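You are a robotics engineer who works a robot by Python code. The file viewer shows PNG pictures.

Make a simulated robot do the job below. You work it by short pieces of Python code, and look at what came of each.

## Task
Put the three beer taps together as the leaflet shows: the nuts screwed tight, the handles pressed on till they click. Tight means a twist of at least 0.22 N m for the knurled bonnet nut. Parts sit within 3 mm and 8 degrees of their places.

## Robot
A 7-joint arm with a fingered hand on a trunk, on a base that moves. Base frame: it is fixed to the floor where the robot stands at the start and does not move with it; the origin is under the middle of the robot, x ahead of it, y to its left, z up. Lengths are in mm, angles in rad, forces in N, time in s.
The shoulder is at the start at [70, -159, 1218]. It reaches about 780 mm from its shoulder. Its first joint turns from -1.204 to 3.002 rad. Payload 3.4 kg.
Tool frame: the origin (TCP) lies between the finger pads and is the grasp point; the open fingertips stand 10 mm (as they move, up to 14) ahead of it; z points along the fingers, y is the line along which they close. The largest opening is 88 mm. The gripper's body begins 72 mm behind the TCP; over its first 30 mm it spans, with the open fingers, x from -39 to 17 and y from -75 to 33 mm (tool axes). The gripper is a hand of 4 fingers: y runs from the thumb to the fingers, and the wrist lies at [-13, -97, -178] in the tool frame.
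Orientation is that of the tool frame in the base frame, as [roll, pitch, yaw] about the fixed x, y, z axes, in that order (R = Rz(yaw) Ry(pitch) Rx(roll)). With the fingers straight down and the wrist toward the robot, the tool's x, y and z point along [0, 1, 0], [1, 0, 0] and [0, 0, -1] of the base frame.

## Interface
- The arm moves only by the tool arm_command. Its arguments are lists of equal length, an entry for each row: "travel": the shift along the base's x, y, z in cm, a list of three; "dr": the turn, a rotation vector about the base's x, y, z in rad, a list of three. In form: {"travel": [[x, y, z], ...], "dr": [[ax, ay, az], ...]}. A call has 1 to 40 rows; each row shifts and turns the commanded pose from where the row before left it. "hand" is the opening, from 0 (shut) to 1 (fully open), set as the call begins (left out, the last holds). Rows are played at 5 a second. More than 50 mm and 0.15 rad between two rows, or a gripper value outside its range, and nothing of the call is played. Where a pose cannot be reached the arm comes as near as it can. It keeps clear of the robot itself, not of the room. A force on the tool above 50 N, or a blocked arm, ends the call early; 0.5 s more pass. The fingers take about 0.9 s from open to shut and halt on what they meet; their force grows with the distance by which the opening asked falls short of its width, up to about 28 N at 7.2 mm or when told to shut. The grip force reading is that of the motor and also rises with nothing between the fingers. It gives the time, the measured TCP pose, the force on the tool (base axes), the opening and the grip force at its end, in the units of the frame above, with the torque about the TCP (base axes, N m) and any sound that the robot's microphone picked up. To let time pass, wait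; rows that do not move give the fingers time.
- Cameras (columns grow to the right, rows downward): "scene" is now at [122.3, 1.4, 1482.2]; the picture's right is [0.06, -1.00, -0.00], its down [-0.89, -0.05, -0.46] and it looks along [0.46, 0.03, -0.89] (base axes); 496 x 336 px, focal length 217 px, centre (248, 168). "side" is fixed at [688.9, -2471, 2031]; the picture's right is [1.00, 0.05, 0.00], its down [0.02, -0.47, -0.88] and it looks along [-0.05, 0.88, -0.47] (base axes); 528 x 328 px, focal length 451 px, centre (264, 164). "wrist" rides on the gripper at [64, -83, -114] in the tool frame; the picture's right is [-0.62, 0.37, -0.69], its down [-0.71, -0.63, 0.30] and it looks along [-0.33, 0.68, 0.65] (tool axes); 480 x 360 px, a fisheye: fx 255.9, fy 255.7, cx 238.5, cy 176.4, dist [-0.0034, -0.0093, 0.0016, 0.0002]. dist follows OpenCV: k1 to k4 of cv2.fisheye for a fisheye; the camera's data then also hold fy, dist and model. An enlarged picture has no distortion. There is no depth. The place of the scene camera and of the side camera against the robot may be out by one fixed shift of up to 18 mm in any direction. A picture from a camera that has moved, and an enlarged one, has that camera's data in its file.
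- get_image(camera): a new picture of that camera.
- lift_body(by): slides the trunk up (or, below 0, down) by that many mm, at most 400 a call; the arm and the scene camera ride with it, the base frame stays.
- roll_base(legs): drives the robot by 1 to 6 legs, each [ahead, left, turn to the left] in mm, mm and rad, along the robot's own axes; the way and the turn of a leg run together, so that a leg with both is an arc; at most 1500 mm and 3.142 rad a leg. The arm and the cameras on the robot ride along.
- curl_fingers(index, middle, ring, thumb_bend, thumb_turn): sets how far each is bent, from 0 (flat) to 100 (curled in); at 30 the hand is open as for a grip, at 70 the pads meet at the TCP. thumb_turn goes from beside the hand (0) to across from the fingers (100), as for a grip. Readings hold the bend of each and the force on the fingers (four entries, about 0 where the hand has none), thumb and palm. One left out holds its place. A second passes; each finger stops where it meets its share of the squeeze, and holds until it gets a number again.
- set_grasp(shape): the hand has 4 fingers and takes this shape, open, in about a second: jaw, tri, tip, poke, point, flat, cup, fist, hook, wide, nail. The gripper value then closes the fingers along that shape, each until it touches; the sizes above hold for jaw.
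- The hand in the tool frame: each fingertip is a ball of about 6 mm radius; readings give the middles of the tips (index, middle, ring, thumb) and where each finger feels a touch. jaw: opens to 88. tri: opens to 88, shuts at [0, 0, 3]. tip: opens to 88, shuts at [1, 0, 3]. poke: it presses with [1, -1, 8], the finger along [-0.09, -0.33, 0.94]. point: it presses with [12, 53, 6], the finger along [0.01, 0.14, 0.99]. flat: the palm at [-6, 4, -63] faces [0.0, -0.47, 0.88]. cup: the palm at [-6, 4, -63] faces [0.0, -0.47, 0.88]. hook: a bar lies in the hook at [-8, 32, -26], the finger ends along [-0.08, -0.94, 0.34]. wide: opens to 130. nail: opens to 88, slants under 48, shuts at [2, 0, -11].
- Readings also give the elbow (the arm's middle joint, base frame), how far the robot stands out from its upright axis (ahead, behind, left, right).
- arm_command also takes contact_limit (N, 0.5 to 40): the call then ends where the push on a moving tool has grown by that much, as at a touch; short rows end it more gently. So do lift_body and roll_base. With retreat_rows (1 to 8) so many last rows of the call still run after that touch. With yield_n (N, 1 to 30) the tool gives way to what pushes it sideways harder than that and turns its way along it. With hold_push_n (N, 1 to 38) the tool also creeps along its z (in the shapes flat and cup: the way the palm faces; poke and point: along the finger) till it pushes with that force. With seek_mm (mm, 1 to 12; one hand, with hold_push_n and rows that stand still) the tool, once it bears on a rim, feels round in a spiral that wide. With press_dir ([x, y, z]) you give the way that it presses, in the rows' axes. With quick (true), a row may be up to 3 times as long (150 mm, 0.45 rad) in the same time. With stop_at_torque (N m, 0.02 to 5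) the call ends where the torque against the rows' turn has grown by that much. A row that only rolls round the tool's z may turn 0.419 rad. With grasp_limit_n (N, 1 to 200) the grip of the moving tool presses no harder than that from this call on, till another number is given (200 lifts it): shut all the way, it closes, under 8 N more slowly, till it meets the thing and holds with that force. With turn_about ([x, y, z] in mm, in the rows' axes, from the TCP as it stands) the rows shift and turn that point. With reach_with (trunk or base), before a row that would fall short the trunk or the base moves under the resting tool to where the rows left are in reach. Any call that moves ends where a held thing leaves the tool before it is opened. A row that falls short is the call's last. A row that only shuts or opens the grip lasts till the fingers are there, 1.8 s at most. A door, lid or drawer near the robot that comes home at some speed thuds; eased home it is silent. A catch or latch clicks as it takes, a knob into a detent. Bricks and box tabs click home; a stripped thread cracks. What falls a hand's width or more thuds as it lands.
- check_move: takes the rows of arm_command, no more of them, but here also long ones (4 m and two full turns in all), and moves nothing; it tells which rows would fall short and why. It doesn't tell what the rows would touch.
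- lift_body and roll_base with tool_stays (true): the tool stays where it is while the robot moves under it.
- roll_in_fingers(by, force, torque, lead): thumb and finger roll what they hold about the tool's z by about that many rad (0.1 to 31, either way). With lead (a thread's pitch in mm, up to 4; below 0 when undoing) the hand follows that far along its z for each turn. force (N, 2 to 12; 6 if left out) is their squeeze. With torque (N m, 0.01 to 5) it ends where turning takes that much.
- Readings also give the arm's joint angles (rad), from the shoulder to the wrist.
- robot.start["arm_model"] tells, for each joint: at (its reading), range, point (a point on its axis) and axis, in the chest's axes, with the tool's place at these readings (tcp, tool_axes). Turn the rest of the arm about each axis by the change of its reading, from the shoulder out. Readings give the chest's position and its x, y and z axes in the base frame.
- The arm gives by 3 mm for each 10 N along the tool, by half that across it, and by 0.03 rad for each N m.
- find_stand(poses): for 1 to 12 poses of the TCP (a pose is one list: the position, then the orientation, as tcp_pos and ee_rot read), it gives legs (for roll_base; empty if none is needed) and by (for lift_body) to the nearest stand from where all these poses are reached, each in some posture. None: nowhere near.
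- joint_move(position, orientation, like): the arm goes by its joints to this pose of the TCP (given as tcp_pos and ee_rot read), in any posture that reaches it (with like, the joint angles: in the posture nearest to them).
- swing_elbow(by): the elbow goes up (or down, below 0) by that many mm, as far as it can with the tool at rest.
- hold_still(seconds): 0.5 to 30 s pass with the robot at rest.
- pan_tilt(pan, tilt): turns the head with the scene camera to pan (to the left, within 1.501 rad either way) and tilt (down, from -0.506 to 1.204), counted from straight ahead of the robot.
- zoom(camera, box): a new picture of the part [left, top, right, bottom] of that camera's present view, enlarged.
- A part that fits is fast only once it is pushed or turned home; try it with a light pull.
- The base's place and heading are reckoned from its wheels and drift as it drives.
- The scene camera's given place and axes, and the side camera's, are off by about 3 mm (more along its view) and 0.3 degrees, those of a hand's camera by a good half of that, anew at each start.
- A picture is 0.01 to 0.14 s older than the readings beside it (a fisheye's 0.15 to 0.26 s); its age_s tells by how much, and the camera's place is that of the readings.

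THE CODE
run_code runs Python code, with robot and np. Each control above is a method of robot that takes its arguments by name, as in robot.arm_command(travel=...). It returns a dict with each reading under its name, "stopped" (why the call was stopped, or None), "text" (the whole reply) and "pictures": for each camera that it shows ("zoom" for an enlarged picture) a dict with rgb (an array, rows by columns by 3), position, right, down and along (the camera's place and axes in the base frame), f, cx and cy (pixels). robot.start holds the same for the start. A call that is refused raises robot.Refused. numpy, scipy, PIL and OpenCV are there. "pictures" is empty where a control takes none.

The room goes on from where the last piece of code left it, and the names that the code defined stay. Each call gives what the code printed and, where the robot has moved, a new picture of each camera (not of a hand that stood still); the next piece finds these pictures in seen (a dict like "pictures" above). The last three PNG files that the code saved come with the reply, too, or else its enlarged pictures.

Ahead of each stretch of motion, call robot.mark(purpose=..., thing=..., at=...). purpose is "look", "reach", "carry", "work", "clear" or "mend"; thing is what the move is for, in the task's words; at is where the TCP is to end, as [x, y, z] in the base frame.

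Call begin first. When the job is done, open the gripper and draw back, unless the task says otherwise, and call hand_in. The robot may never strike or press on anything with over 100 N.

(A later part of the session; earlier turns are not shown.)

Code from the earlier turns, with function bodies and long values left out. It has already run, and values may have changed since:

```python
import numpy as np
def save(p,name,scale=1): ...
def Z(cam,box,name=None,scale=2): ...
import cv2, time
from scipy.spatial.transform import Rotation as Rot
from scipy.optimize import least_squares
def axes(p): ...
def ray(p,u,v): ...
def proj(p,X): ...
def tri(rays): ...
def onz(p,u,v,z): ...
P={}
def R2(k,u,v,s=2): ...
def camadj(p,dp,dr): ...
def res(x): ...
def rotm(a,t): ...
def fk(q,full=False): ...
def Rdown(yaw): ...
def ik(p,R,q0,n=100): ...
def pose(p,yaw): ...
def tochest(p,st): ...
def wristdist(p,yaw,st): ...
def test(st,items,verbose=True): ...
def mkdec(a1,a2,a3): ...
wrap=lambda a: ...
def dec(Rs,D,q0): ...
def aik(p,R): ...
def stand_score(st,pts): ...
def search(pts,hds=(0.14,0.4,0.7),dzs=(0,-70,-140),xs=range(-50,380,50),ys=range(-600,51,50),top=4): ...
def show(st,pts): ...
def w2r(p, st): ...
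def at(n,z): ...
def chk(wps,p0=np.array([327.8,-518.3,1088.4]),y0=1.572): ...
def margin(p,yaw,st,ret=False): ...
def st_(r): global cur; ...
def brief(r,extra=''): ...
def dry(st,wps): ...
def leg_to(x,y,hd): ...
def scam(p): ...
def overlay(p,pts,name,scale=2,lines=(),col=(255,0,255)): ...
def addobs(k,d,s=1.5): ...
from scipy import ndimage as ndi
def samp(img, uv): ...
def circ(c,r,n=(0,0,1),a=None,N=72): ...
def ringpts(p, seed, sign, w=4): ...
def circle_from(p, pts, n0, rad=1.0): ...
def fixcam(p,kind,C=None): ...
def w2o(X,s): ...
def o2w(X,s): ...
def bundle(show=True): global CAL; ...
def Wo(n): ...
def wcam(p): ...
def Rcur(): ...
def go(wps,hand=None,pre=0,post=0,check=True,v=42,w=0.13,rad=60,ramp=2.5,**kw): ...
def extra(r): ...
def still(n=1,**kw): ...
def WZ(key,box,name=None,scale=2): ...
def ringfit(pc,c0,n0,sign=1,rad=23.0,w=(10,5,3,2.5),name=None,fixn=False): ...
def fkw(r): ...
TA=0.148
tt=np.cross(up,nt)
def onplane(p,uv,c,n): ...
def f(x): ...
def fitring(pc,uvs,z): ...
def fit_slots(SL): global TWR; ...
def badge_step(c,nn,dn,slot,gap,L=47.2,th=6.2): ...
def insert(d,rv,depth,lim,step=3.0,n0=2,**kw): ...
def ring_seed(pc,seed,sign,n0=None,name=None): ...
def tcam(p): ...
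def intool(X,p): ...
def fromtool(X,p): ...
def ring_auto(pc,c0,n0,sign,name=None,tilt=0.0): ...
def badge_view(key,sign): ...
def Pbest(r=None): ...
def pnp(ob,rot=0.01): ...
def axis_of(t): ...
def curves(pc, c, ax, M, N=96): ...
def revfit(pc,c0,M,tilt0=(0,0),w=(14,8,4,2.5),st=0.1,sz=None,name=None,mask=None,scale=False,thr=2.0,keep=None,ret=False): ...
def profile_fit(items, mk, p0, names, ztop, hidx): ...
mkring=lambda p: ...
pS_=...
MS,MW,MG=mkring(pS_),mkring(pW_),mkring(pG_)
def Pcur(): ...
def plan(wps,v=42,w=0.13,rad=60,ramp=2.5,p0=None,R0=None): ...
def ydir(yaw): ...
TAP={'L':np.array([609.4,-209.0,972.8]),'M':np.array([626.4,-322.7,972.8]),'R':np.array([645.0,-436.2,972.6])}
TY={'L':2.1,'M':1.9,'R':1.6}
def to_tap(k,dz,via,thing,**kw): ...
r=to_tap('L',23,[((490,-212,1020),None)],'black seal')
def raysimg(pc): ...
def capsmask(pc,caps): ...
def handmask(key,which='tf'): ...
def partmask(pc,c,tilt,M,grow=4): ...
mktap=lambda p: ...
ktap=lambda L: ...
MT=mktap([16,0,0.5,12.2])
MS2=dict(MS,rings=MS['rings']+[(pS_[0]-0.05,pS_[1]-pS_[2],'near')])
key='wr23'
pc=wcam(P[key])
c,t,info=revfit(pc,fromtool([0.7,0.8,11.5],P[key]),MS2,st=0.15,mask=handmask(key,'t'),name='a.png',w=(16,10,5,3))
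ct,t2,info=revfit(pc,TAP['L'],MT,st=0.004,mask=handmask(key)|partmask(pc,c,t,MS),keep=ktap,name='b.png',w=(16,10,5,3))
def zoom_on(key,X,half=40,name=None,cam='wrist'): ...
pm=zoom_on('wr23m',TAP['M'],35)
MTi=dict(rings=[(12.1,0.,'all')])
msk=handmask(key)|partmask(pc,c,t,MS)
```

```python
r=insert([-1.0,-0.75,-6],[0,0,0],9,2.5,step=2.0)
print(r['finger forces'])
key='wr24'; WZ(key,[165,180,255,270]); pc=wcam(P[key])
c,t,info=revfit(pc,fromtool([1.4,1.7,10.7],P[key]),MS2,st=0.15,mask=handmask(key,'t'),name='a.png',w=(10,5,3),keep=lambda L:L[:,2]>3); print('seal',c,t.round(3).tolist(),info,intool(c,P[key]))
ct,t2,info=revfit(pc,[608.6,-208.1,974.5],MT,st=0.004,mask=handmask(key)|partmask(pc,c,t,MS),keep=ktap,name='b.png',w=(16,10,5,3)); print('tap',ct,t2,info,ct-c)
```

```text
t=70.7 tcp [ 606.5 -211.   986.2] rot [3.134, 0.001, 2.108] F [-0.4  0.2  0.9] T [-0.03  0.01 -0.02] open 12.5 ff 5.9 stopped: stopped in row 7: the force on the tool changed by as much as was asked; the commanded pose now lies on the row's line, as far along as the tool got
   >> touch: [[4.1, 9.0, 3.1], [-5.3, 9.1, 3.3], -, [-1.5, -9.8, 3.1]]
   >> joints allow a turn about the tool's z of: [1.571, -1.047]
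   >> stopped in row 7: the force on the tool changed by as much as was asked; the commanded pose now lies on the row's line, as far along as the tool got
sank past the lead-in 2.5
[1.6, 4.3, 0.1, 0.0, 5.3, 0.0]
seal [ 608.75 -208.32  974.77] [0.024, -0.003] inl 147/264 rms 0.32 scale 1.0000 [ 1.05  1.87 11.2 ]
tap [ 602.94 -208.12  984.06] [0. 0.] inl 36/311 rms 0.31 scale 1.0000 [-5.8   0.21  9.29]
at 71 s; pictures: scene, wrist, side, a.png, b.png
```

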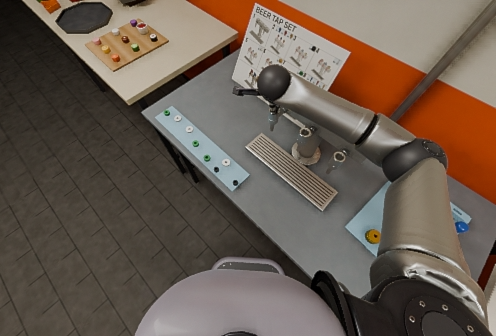

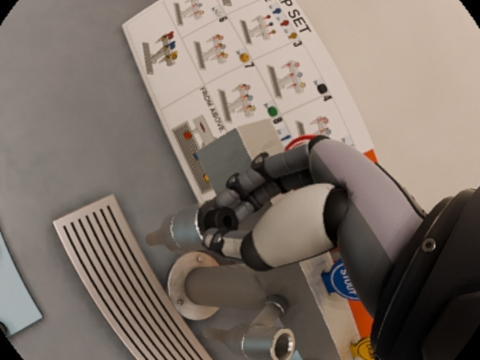

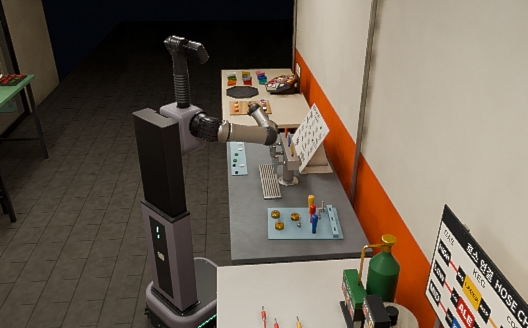

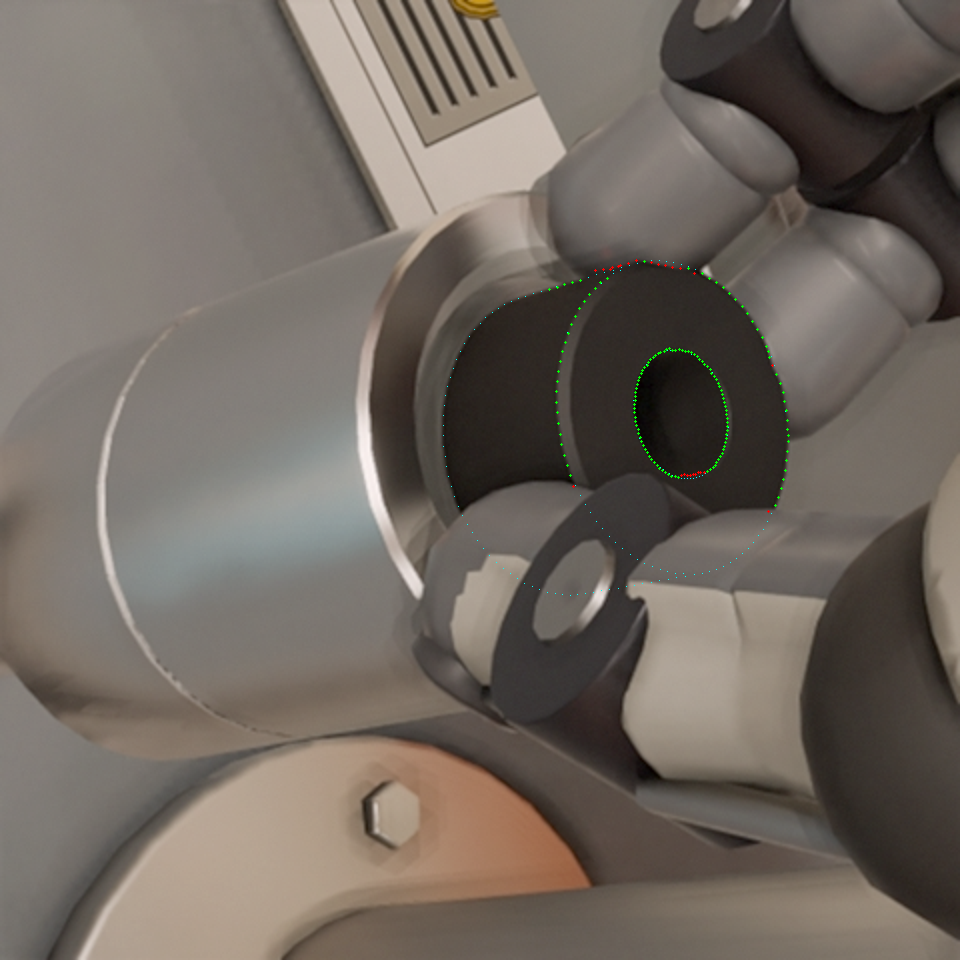

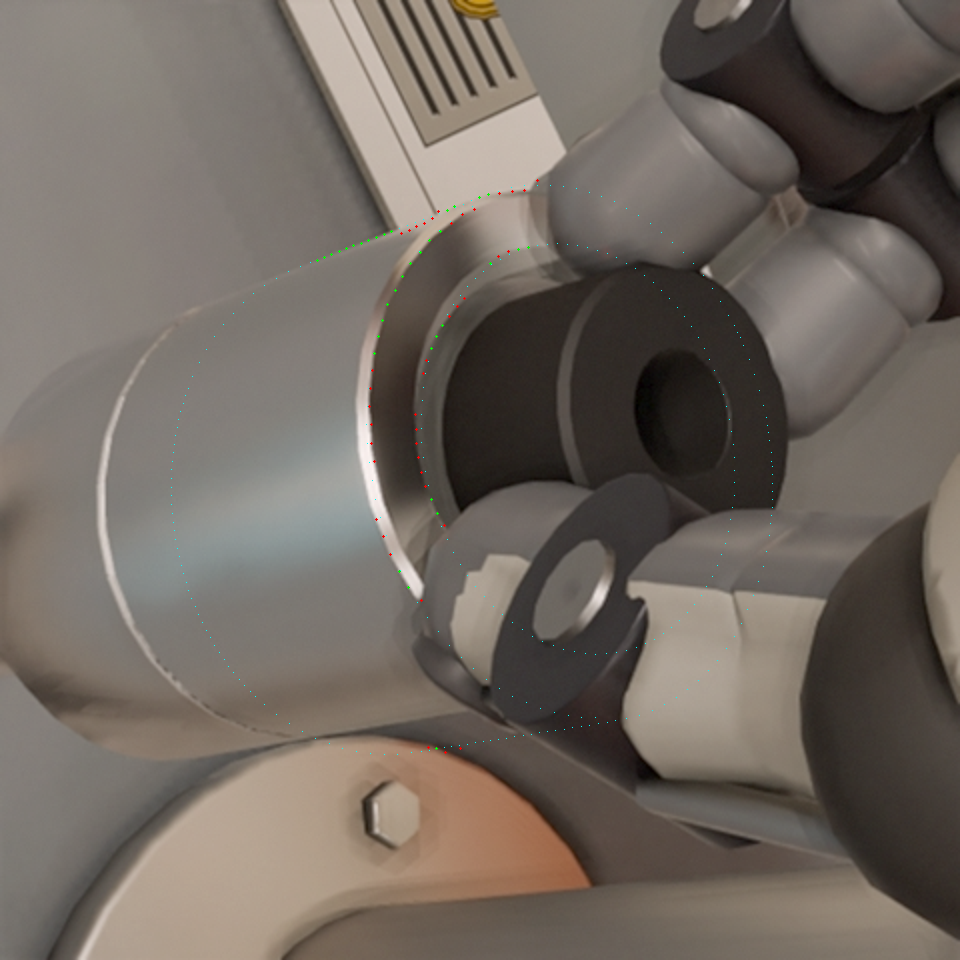

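```python
robot.mark(purpose='clear',thing='black seal',at=Pcur().round().tolist())
r=still(2,hand=0.33)
WZ('wr25',[165,180,255,270],'a.png');
```

```text
t=72.0 tcp [ 608.9 -210.6  987.7] rot [3.134, 0.001, 2.108] F [0.8 0.  0.3] T [-0.02 -0.01  0.03] open 27.7 ff 0.1 stopped: None
   >> mean force: [-0.02, -0.07, 0.11]
   >> joints allow a turn about the tool's z of: [1.571, -1.047]
at 72 s; pictures: scene, wrist, side, a.png
```

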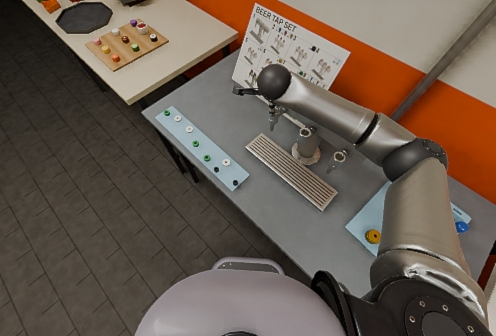

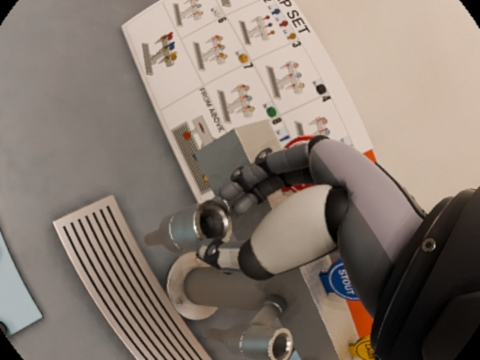

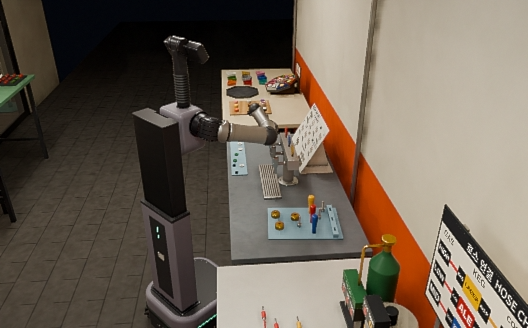

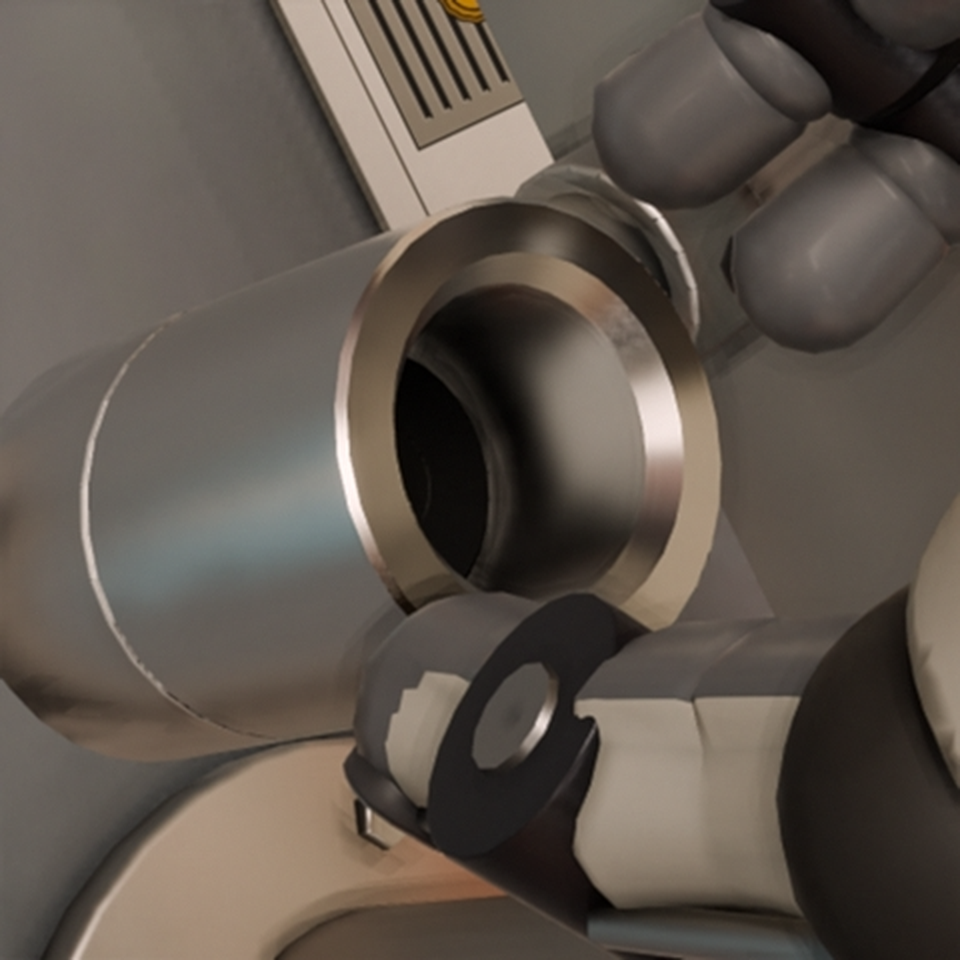

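```python
key='wr25'; pc=wcam(P[key])
ct,t2,info=revfit(pc,[608.6,-208.1,974.5],MTi,st=1e-3,mask=handmask(key),w=(16,10,5,3)); print('tap',ct,info,intool(ct,P[key]))
def depth_in_bore(pc,ct,uvs,r):
    f=lambda d:[np.linalg.norm(onz(pc,u/2,v/2,ct[2]-d[0])[:2]-ct[:2])-r for u,v in uvs]
    s=least_squares(f,[15.]); return s.x[0].round(1),s.fun.round(1)
print('seal top depth',depth_in_bore(pc,ct,[(412,360),(455,395),(483,450),(489,510),(476,570)],9.3))
print('floor depth',depth_in_bore(wcam(P['wr16t']),np.array([645.63,-435.96,972.6]),[(485,497),(540,480),(590,432),(611,375),(603,340)],10.2))
p=Pcur()
g=np.array([418.4,-253.4,769.1+11.5])-1.0*ydir(2.3)
robot.mark(purpose='reach',thing='black seal',at=g.round().tolist())
r=go([(p+[0,0,40],Rcur()),((500,-235,1000),None),(g+[0,0,90],2.3),(g+[0,0,20],2.3)],rad=50,post=2,hand=0.41)
key='wr26'; WZ(key,[150,180,250,280]); pc=wcam(P[key]); c,t,info=revfit(pc,[418.4,-253.4,769.1],MS2,st=0.005,name='a.png',w=(24,12,5,3),mask=handmask(key,'t')); print(c,t,info,intool(c,P[key]))
```

```text
tap [ 610.88 -207.87  974.19] inl 76/96 rms 0.24 scale 1.0000 [ 0.58  3.7  13.98]
seal top depth (np.float64(17.8), array([-0.2, -0.2, -0.1,  0. ,  0.5]))
floor depth (np.float64(28.7), array([-0.1, -0.1,  0. ,  0.2, -0. ]))
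rows 14 t=74.9 tcp [ 416.4 -254.1  798.8] rot [-3.141, 0.004, 2.292] F [-0.1 -0.2  1.4] T [-0.02  0.01  0.  ] open 34.8 ff 0.1 stopped: None
   >> mean force: [0.21, 0.28, -0.35]
   >> joints allow a turn about the tool's z of: [5.411, -4.014]
[ 417.82 -254.16  768.72] [-0. -0.] inl 229/254 rms 0.28 scale 1.0000 [-0.06  1.4  31.74]
at 75 s; pictures: scene, wrist, side, a.png
```

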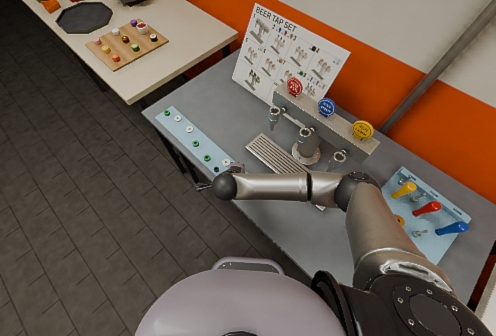

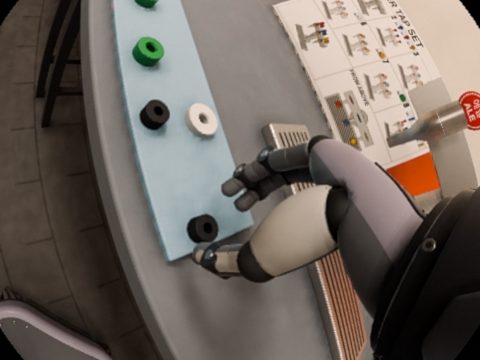

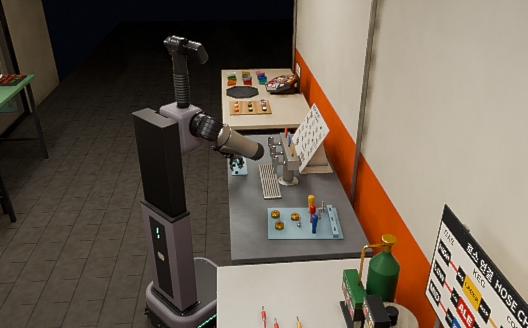

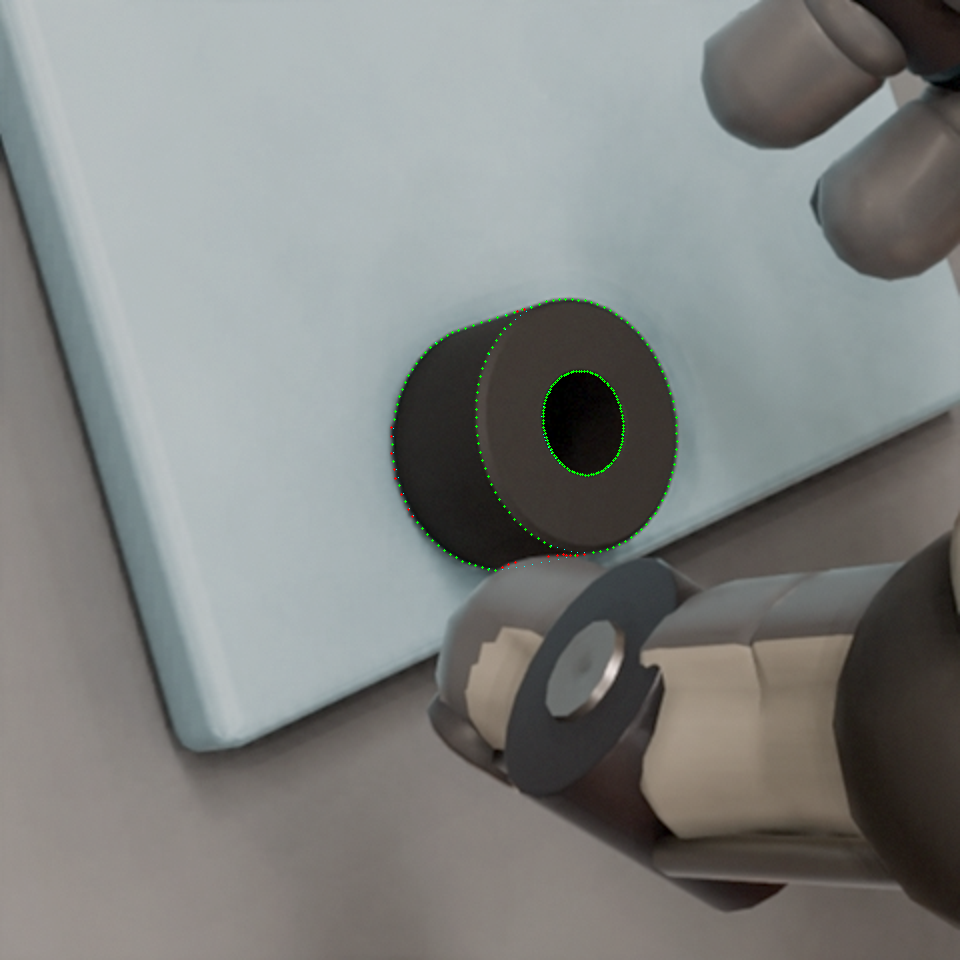

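```python
def descend_grip(key,c,want,grip,rows=2,v=10):
    t,R=tcam(P[key]); g=c-R@np.array(want,float)
    go([(g,Rcur())],v=v,ramp=1,check=False)
    r=still(rows,hand=0,grasp_limit_n=grip); print(r['finger forces'],r['fingertips']); return r
r=descend_grip('wr26',c,[0.7,1.2,12.0],6)
assert r['opening']>9 and r['finger forces'][4]>1.5
r=to_tap('M',24,[((510,-290,1020),None)],'black seal')
def seal_view(key,k,guess=(1.2,1.7,11.5)):
    WZ(key,[150,180,255,285]); pc=wcam(P[key])
    c,t,info=revfit(pc,fromtool(guess,P[key]),MS2,st=0.15,mask=handmask(key,'t'),name='a.png',w=(16,10,5,3)); print('seal',c,t.round(3).tolist(),info,intool(c,P[key]))
    msk=handmask(key)|partmask(pc,c,t,MS)
    ct,t2,info=revfit(pc,TAP[k]+[0,0,1],MT,st=0.004,sz=4,mask=msk,keep=ktap,name='b.png',w=(16,10,5,3)); print('tap',ct,t2,info,ct-c)
    return pc,c,t,ct,msk
pc,c,t,ct,msk=seal_view('wr27','M')
```

```text
rows 4 t=76.6 tcp [ 418.6 -254.2  779.7] rot [-3.141, 0.003, 2.292] F [-0.4 -0.1  1.2] T [0.04 0.02 0.01] open 34.8 ff 0.2 stopped: None
   >> joints allow a turn about the tool's z of: [1.745, -3.142]
 t=78.3 tcp [ 418.7 -255.7  779.7] rot [-3.141, 0.004, 2.292] F [-0.6  0.6  0.7] T [ 0.02 -0.03  0.01] open 12.8 ff 5.9 stopped: None
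   >> mean force: [0.27, -0.08, -0.03]
   >> touch: [[5.4, 7.1, 3.5], [-5.1, 9.7, 2.6], -, [-1.0, -8.6, 1.9]]
   >> joints allow a turn about the tool's z of: [1.745, -3.142]
[2.8, 3.1, 0.0, 0.0, 6.1, 0.0] [[6.2, 11.2, 3.3], [-8.6, 11.6, 3.0], [-21.7, -5.1, -51.1], [0.6, -13.9, 2.2]]
rows 15 t=81.5 tcp [ 627.7 -323.2  994.7] rot [-3.14, 0.003, 1.902] F [-0.4 -0.2  0.2] T [-0.01  0.03  0.01] open 10.7 ff 6.4 stopped: None
   >> mean force: [-0.18, -0.28, -0.33]
   >> touch: [[4.9, 6.3, 2.3], [-4.4, 9.0, 3.8], -, [-1.1, -8.7, 2.3]]
   >> joints allow a turn about the tool's z of: [4.887, -1.222]
seal [ 627.99 -321.68  984.54] [0.001, 0.023] inl 186/261 rms 0.26 scale 1.0000 [ 0.58  0.98 10.67]
tap [ 628.01 -322.96  972.51] [0. 0.] inl 59/266 rms 0.47 scale 1.0000 [  0.02  -1.28 -12.02]
at 82 s; pictures: scene, wrist, side, a.png, b.png
```

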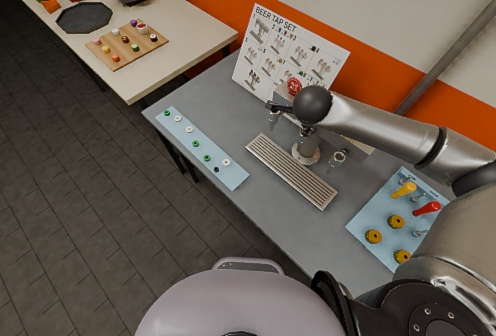

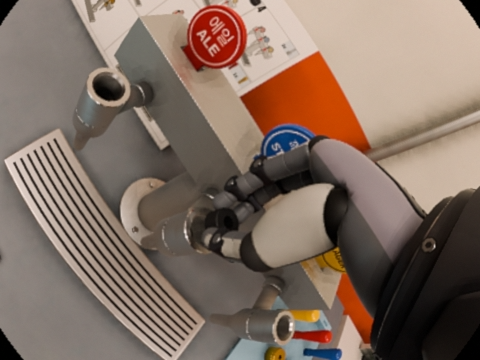

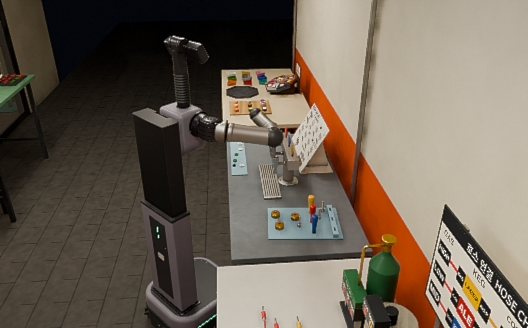

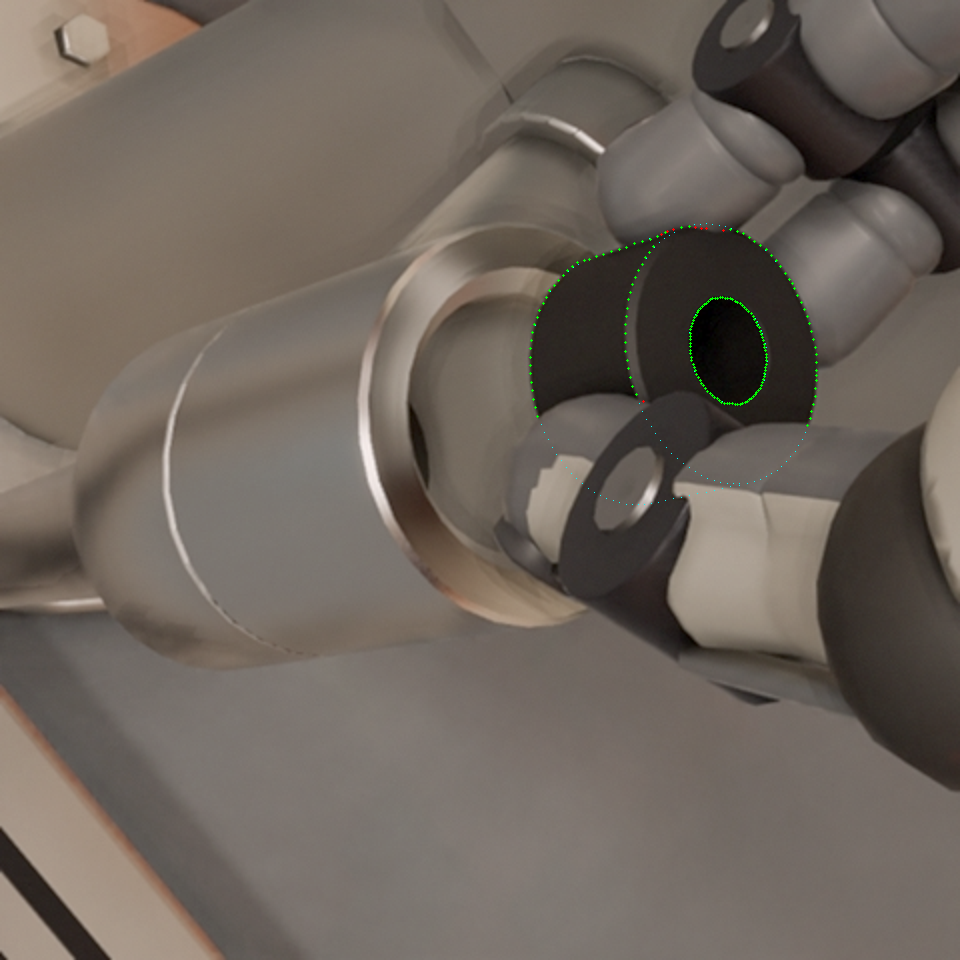

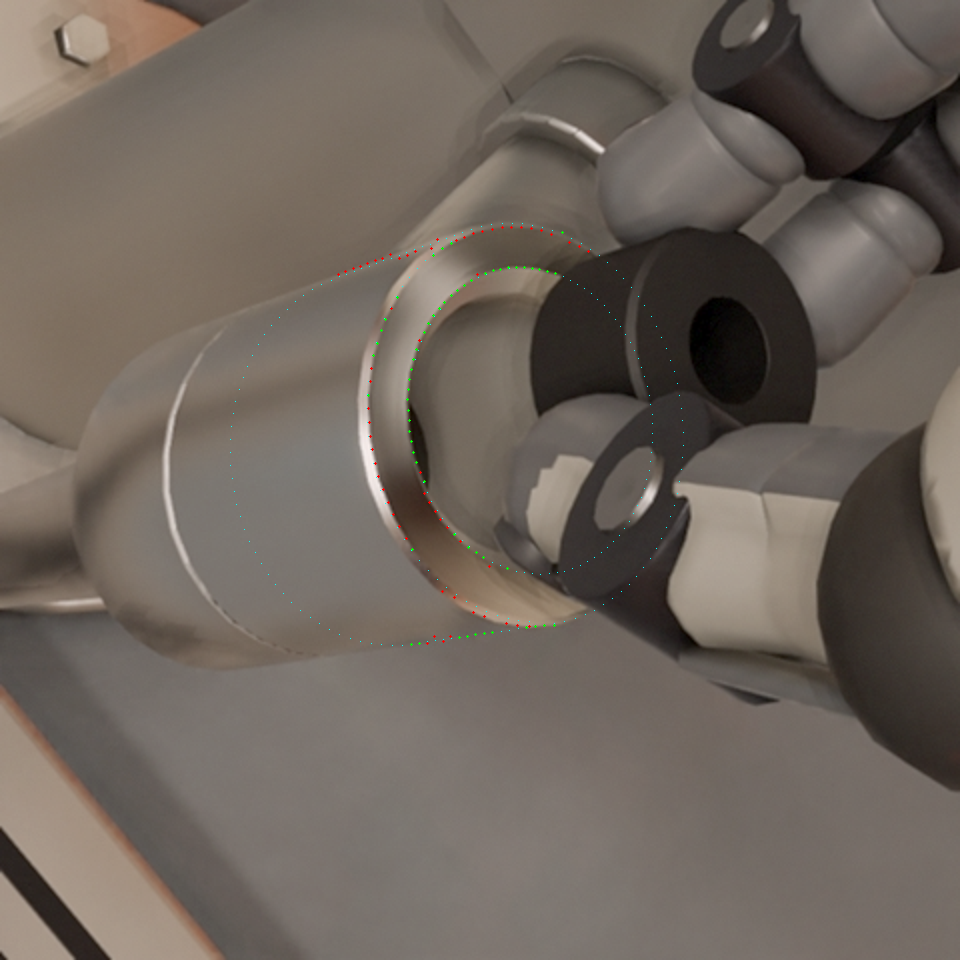

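```python
TI={'L':1,'M':0,'R':-1}
def tower_from(pts,z0=973.5):
    # pts: {tap: (measured point on its ray, height over the rim)}; returns rim centres consistent with 115 mm spacing
    o=np.array(wcam(robot.get_image(camera='wrist')['pictures']['wrist'])['position'])
    def f(x):
        R=Rot.from_rotvec(x[3:]).as_matrix(); r=[]
        for k,(X,hz) in pts.items():
            d=X-o; d/=np.linalg.norm(d); Y=x[:3]+R@[0,115*TI[k],hz]; r+=list(np.cross(Y-o,d)/0.12)
        return np.r_[r,x[3:5]/0.003,(x[5]-TA)/0.004,(x[2]-z0)/2.5]
    s=least_squares(f,np.r_[TAP['M'],0,0,TA],x_scale='jac'); x=s.x; R=Rot.from_rotvec(x[3:]).as_matrix()
    print('tower',x[:3],x[3:]*1e3,'res',np.abs(s.fun).max().round(1)); return {k:x[:3]+R@[0,115*TI[k],0] for k in TI}
def other_taps(key,k,ct):
    pts={k:(ct,0)}; p=wcam(robot.get_image(camera='wrist')['pictures']['wrist'])
    for j in TI:
        X=ct+(TI[j]-TI[k])*115*tt; u,v=proj(p,X)
        if j==k or abs(TI[j]-TI[k])>1 or not(20<u<460 and 20<v<345): continue
        pj=zoom_on(key+j,X,35); cj,_,info=revfit(pj,X,MTi,st=1e-3,sz=4,w=(14,8,4,3)); print(j,cj,info); pts[j]=(cj,0)
    return tower_from(pts)
T_=other_taps('wr27','M',ct); print(T_['M'],T_['M']-c)
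```

```text
L [ 610.34 -208.27  972.68] inl 96/96 rms 0.23 scale 1.0000
R [ 645.11 -437.27  972.69] inl 94/96 rms 0.17 scale 1.0000
tower [ 627.04 -322.6   973.71] [  0.78   0.06 151.21] res 0.8
[ 627.04 -322.6   973.71] [ -0.95  -0.92 -10.83]
at 82 s; pictures: 222_zoom.png, 225_zoom.png
```

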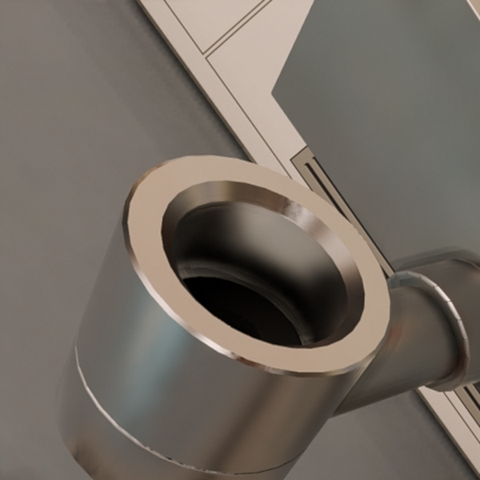

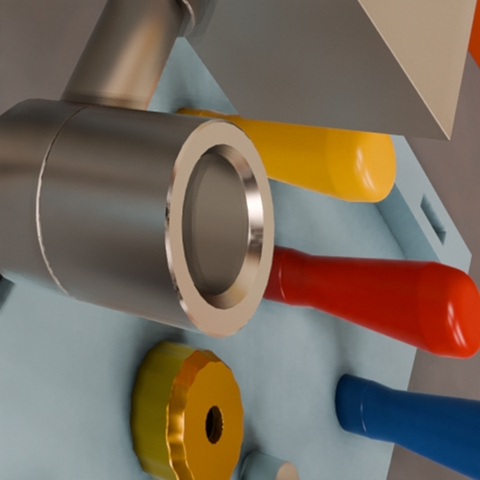

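```python
MTi=dict(rings=[(12.02,0.,'all')]); MT=mktap([15.95,0,0.5,12.02])
d=T_['M']-c
r=insert([d[0]*0.8,d[1]*0.8,d[2]+4],[0,0,0],8,2.5,step=2.0)
def seal_check(key,k):
    WZ(key,[165,180,255,270]); pc=wcam(P[key])
    c,t,info=revfit(pc,fromtool([1.0,1.2,10.7],P[key]),MS2,st=0.15,mask=handmask(key,'t'),w=(12,5,3),keep=lambda L:L[:,2]>3); print('seal',c,t.round(3).tolist(),info,intool(c,P[key]))
    ct,t2,info=revfit(pc,c+[0,0,-0.5],MT,st=0.003,sz=1,mask=handmask(key)|partmask(pc,c,t,MS),keep=ktap,name='a.png',w=(12,8,5,3)); print('tap',ct,info,ct-c)
    return c,ct
c,ct=seal_check('wr28','M'); T2=other_taps('wr28','M',ct); print(T2['M']-c)
```

```text
t=83.3 tcp [ 627.8 -322.9  986.5] rot [-3.14, 0.003, 1.902] F [0.  0.1 0.3] T [ 0.01 -0.01  0.03] open 10.1 ff 5.6 stopped: stopped in row 6: the force on the tool changed by as much as was asked; the commanded pose now lies on the row's line, as far along as the tool got
   >> touch: [[5.9, 6.9, 2.6], [-6.5, 8.9, 2.5], -, [-0.1, -9.3, 3.3]]
   >> joints allow a turn about the tool's z of: [4.887, -1.222]
   >> stopped in row 6: the force on the tool changed by as much as was asked; the commanded pose now lies on the row's line, as far along as the tool got
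sank past the lead-in 1.4
seal [ 627.9  -323.48  975.53] [-0.003, -0.0] inl 140/264 rms 0.27 scale 1.0000 [ 0.1   1.32 11.18]
tap [ 627.87 -322.57  974.15] inl 48/248 rms 0.31 scale 1.0000 [-0.03  0.91 -1.38]
L [ 609.88 -208.69  975.21] inl 96/96 rms 0.26 scale 1.0000
R [ 643.87 -436.07  975.85] inl 94/96 rms 0.18 scale 1.0000
tower [ 626.93 -322.28  975.4 ] [ -3.6   -0.27 147.62] res 1.2
[-0.97  1.2  -0.12]
at 83 s; pictures: scene, wrist, side, a.png
```

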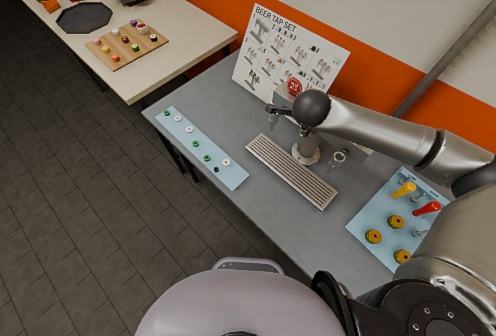

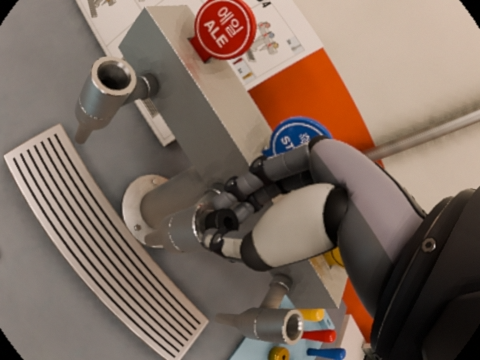

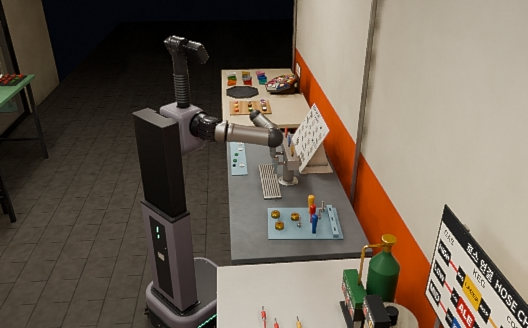

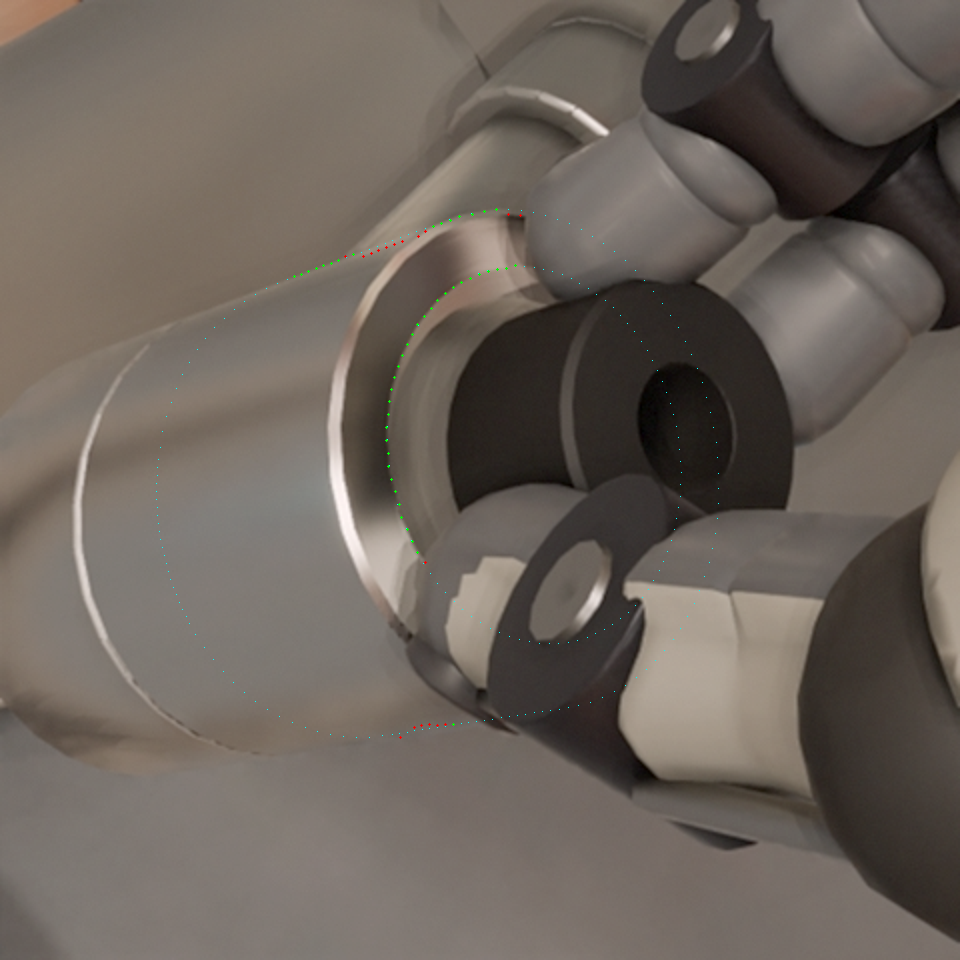

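```python
r=st_(robot.arm_command(travel=[[-0.07,0.09,-0.07],[0,0,0],[0,0,0]],dr=[[0,0,0]]*3)); brief(r)
c,ct=seal_check('wr29','M'); T2=other_taps('wr29','M',ct); d=T2['M']-c; print(d)
if np.linalg.norm(d[:2])<1.2:
    robot.mark(purpose='clear',thing='black seal',at=Pcur().round().tolist())
    r=still(2,hand=0.33); WZ('wr30',[165,180,255,270],'b.png')
```

```text
t=83.9 tcp [ 626.1 -323.3  985.5] rot [-3.14, 0.003, 1.902] F [-0.7 -0.2 -0.2] T [ 0.03 -0.02 -0.02] open 10.1 ff 6.1 stopped: None
seal [ 625.82 -322.17  976.36] [-0.0, 0.003] inl 145/264 rms 0.30 scale 1.0000 [ 0.31  1.05 10.86]
tap [ 625.39 -321.4   974.7 ] inl 43/248 rms 0.26 scale 1.0000 [-0.43  0.77 -1.66]
L [ 609.03 -207.64  973.63] inl 94/96 rms 0.25 scale 1.0000
R [ 642.95 -435.23  974.35] inl 94/96 rms 0.16 scale 1.0000
tower [ 625.89 -321.57  974.12] [ -1.31  -0.1  149.21] res 0.4
[ 0.08  0.6  -2.23]
 t=85.5 tcp [ 626.  -323.3  985.3] rot [-3.14, 0.003, 1.902] F [ 0.5 -0.1 -0.3] T [-0.01 -0.04  0.  ] open 26.0 ff 0.1 stopped: None
   >> mean force: [-0.16, 0.03, 0.12]
   >> joints allow a turn about the tool's z of: [4.887, -1.222]
at 86 s; pictures: scene, wrist, side, a.png, b.png
```

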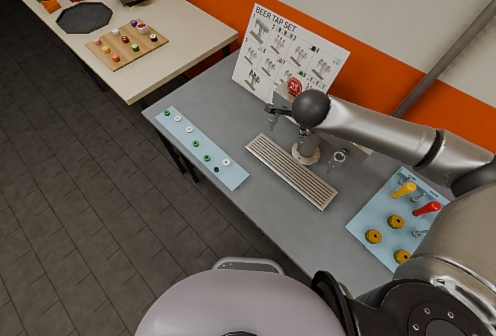

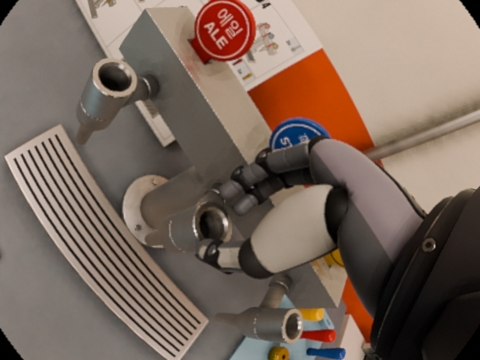

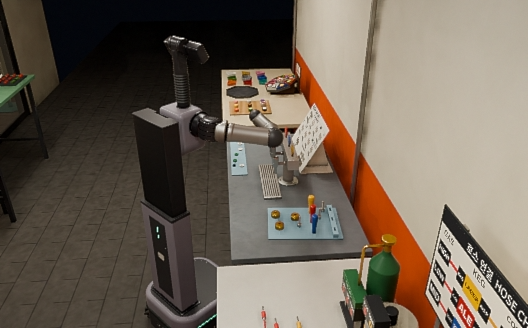

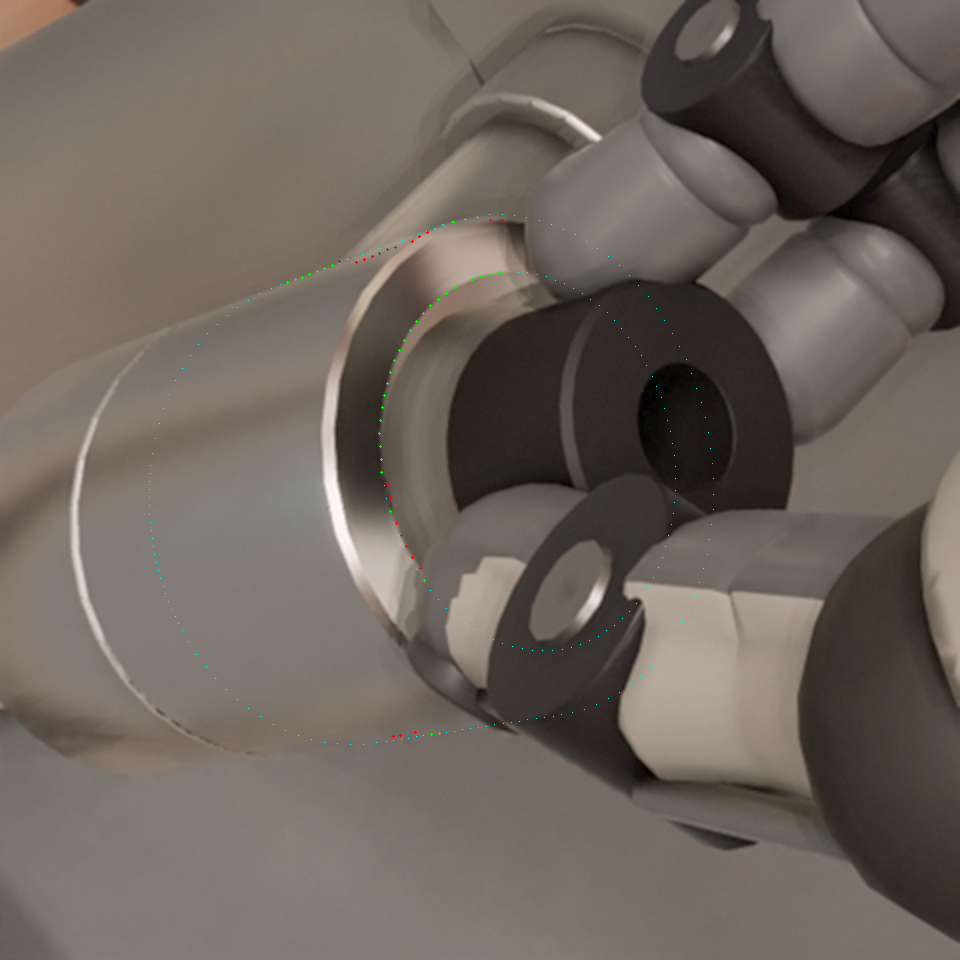

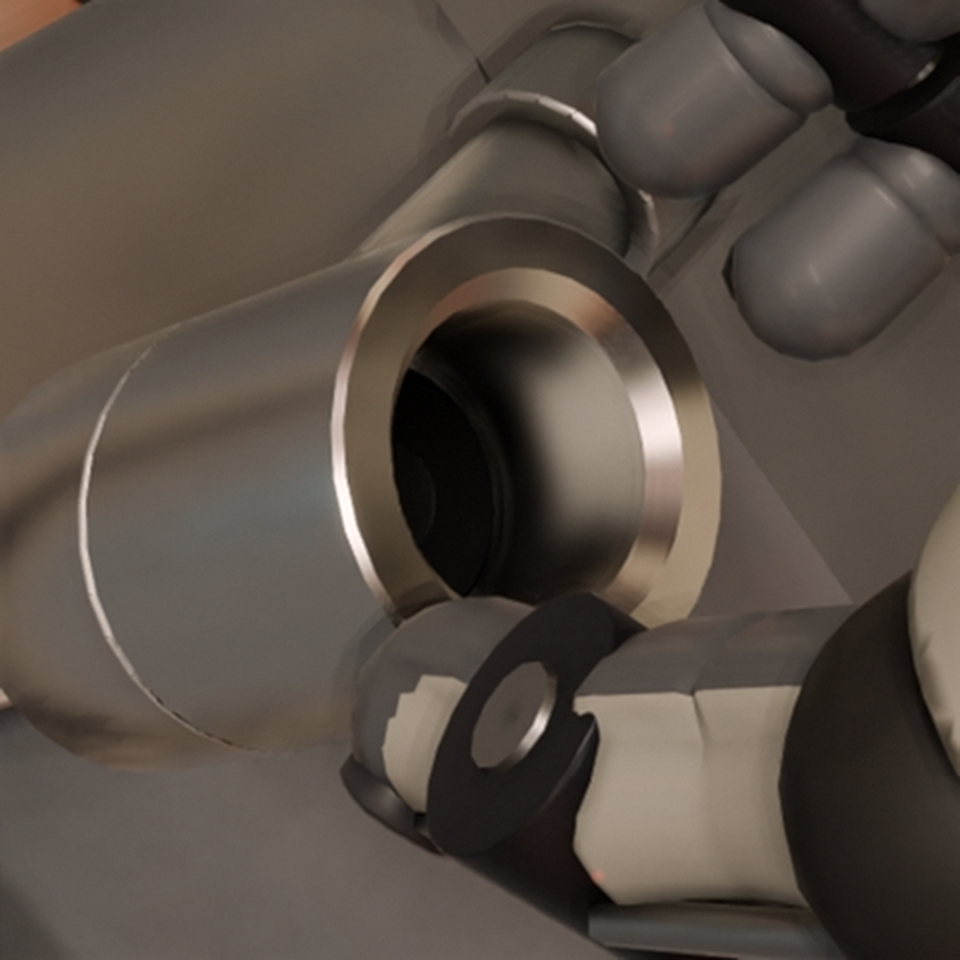

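```python
p=Pcur()
g=np.array([393.8,-170.3,769.1+11.5])-1.0*ydir(2.6)
robot.mark(purpose='reach',thing='black seal',at=g.round().tolist())
r=go([(p+[0,0,40],Rcur()),((500,-250,1000),None),(g+[0,0,90],2.6),(g+[0,0,20],2.6)],rad=50,post=2,hand=0.41)
key='wr31'; WZ(key,[150,180,250,280]); pc=wcam(P[key]); c,t,info=revfit(pc,[393.8,-170.3,769.1],MS2,st=0.005,name='a.png',w=(24,12,5,3),mask=handmask(key,'t')); print(c,t,info,intool(c,P[key]))
```

```text
rows 15 t=88.6 tcp [ 393.5 -169.8  800.9] rot [-3.138, -0.002, 2.605] F [ 0.2 -0.2  0.9] T [ 0.05 -0.02  0.02] open 32.3 ff 0.1 stopped: None
   >> mean force: [0.1, 0.2, -0.1]
   >> joints allow a turn about the tool's z of: [1.047, -0.873]
[ 393.4  -170.39  767.66] [-0. -0.] inl 233/254 rms 0.31 scale 1.0000 [ 1.31 -0.22 32.92]
at 89 s; pictures: scene, wrist, side, a.png
```

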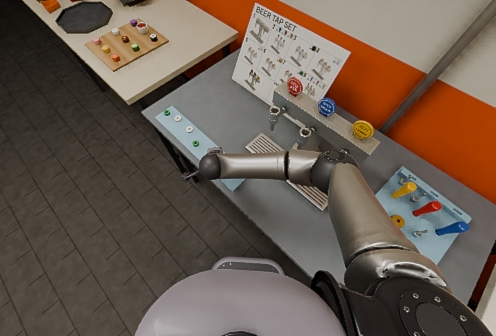

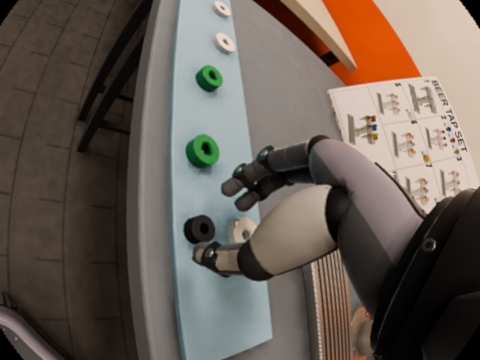

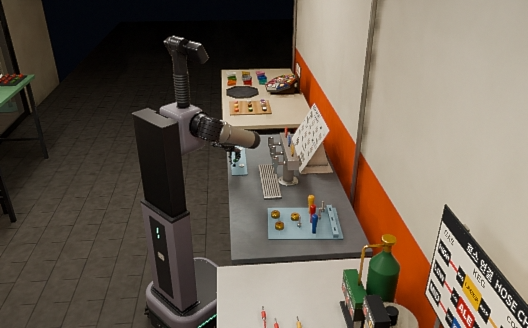

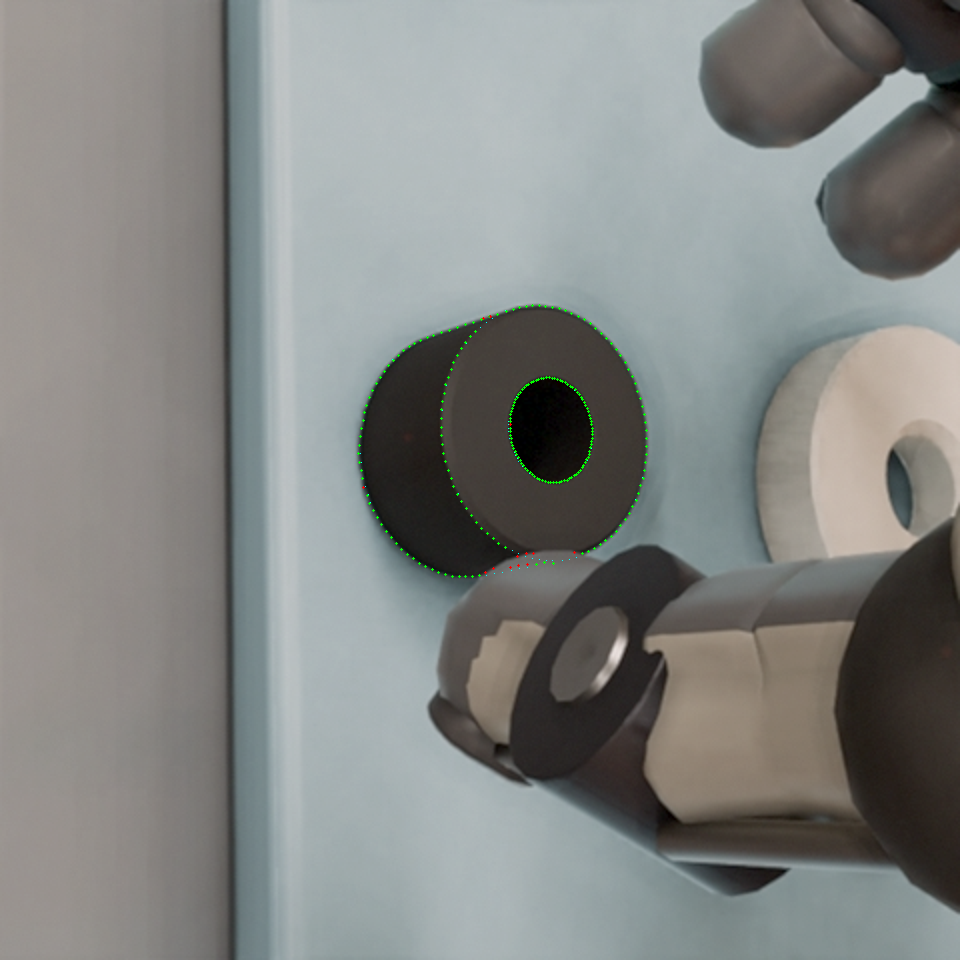

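```python
r=descend_grip('wr31',c,[0.7,1.2,13.0],6)
assert r['opening']>9 and r['finger forces'][4]>1.5
r=to_tap('R',23,[((540,-300,1020),2.1)],'black seal')
pc,c,t,ct,msk=seal_view('wr32','R'); T_=other_taps('wr32','R',ct); print(T_['R'],T_['R']-c); print(r['joint angles'])
```

```text
rows 4 t=89.9 tcp [ 392.1 -170.8  779.8] rot [-3.138, -0.002, 2.603] F [ 0.  -0.2  0.8] T [0.01 0.   0.01] open 32.3 ff 0.0 stopped: None
   >> joints allow a turn about the tool's z of: [1.047, -0.873]
 t=91.7 tcp [ 392.1 -170.9  780. ] rot [-3.138, -0.002, 2.603] F [ 0.  -0.5 -0.7] T [-0.01  0.    0.  ] open 9.7 ff 5.4 stopped: None
   >> mean force: [-0.01, 0.03, 0.14]
   >> touch: [[5.2, 8.6, 3.3], [-5.9, 10.4, 3.8], -, [0.1, -8.2, 3.2]]
   >> joints allow a turn about the tool's z of: [1.047, -0.873]
[2.6, 3.5, 0.1, 0.0, 6.0, 0.1] [[8.1, 11.9, 3.6], [-8.3, 13.5, 3.9], [-21.2, -5.3, -52.7], [0.3, -11.8, 3.0]]
rows 17 t=96.0 tcp [ 645.7 -434.5  992.8] rot [3.139, 0.0, 1.596] F [-0.4  0.6  0.2] T [-0.01 -0.05  0.02] open 9.6 ff 6.0 stopped: None
   >> mean force: [0.08, 0.21, -0.15]
   >> touch: [[4.8, 8.2, 3.9], [-6.5, 9.6, 4.1], -, [-0.3, -6.5, 3.0]]
   >> joints allow a turn about the tool's z of: [4.712, -1.222]
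seal [ 646.92 -435.57  983.29] [-0.009, 0.033] inl 152/260 rms 0.28 scale 1.0000 [ 0.26  2.31 12.12]
tap [ 644.04 -435.49  976.62] [-0.  0.] inl 62/227 rms 0.31 scale 1.0000 [-2.89  0.08 -6.67]
M [ 626.92 -321.75  976.55] inl 95/96 rms 0.16 scale 1.0000
tower [ 626.93 -321.76  976.54] [ -0.7   -0.05 149.16] res 1.2
[ 644.02 -435.48  976.62] [-2.9   0.09 -6.67]
[1.34, 1.211, 1.635, 2.304, 0.798, 1.742, -1.241]
at 96 s; pictures: scene, wrist, side, a.png, b.png
```

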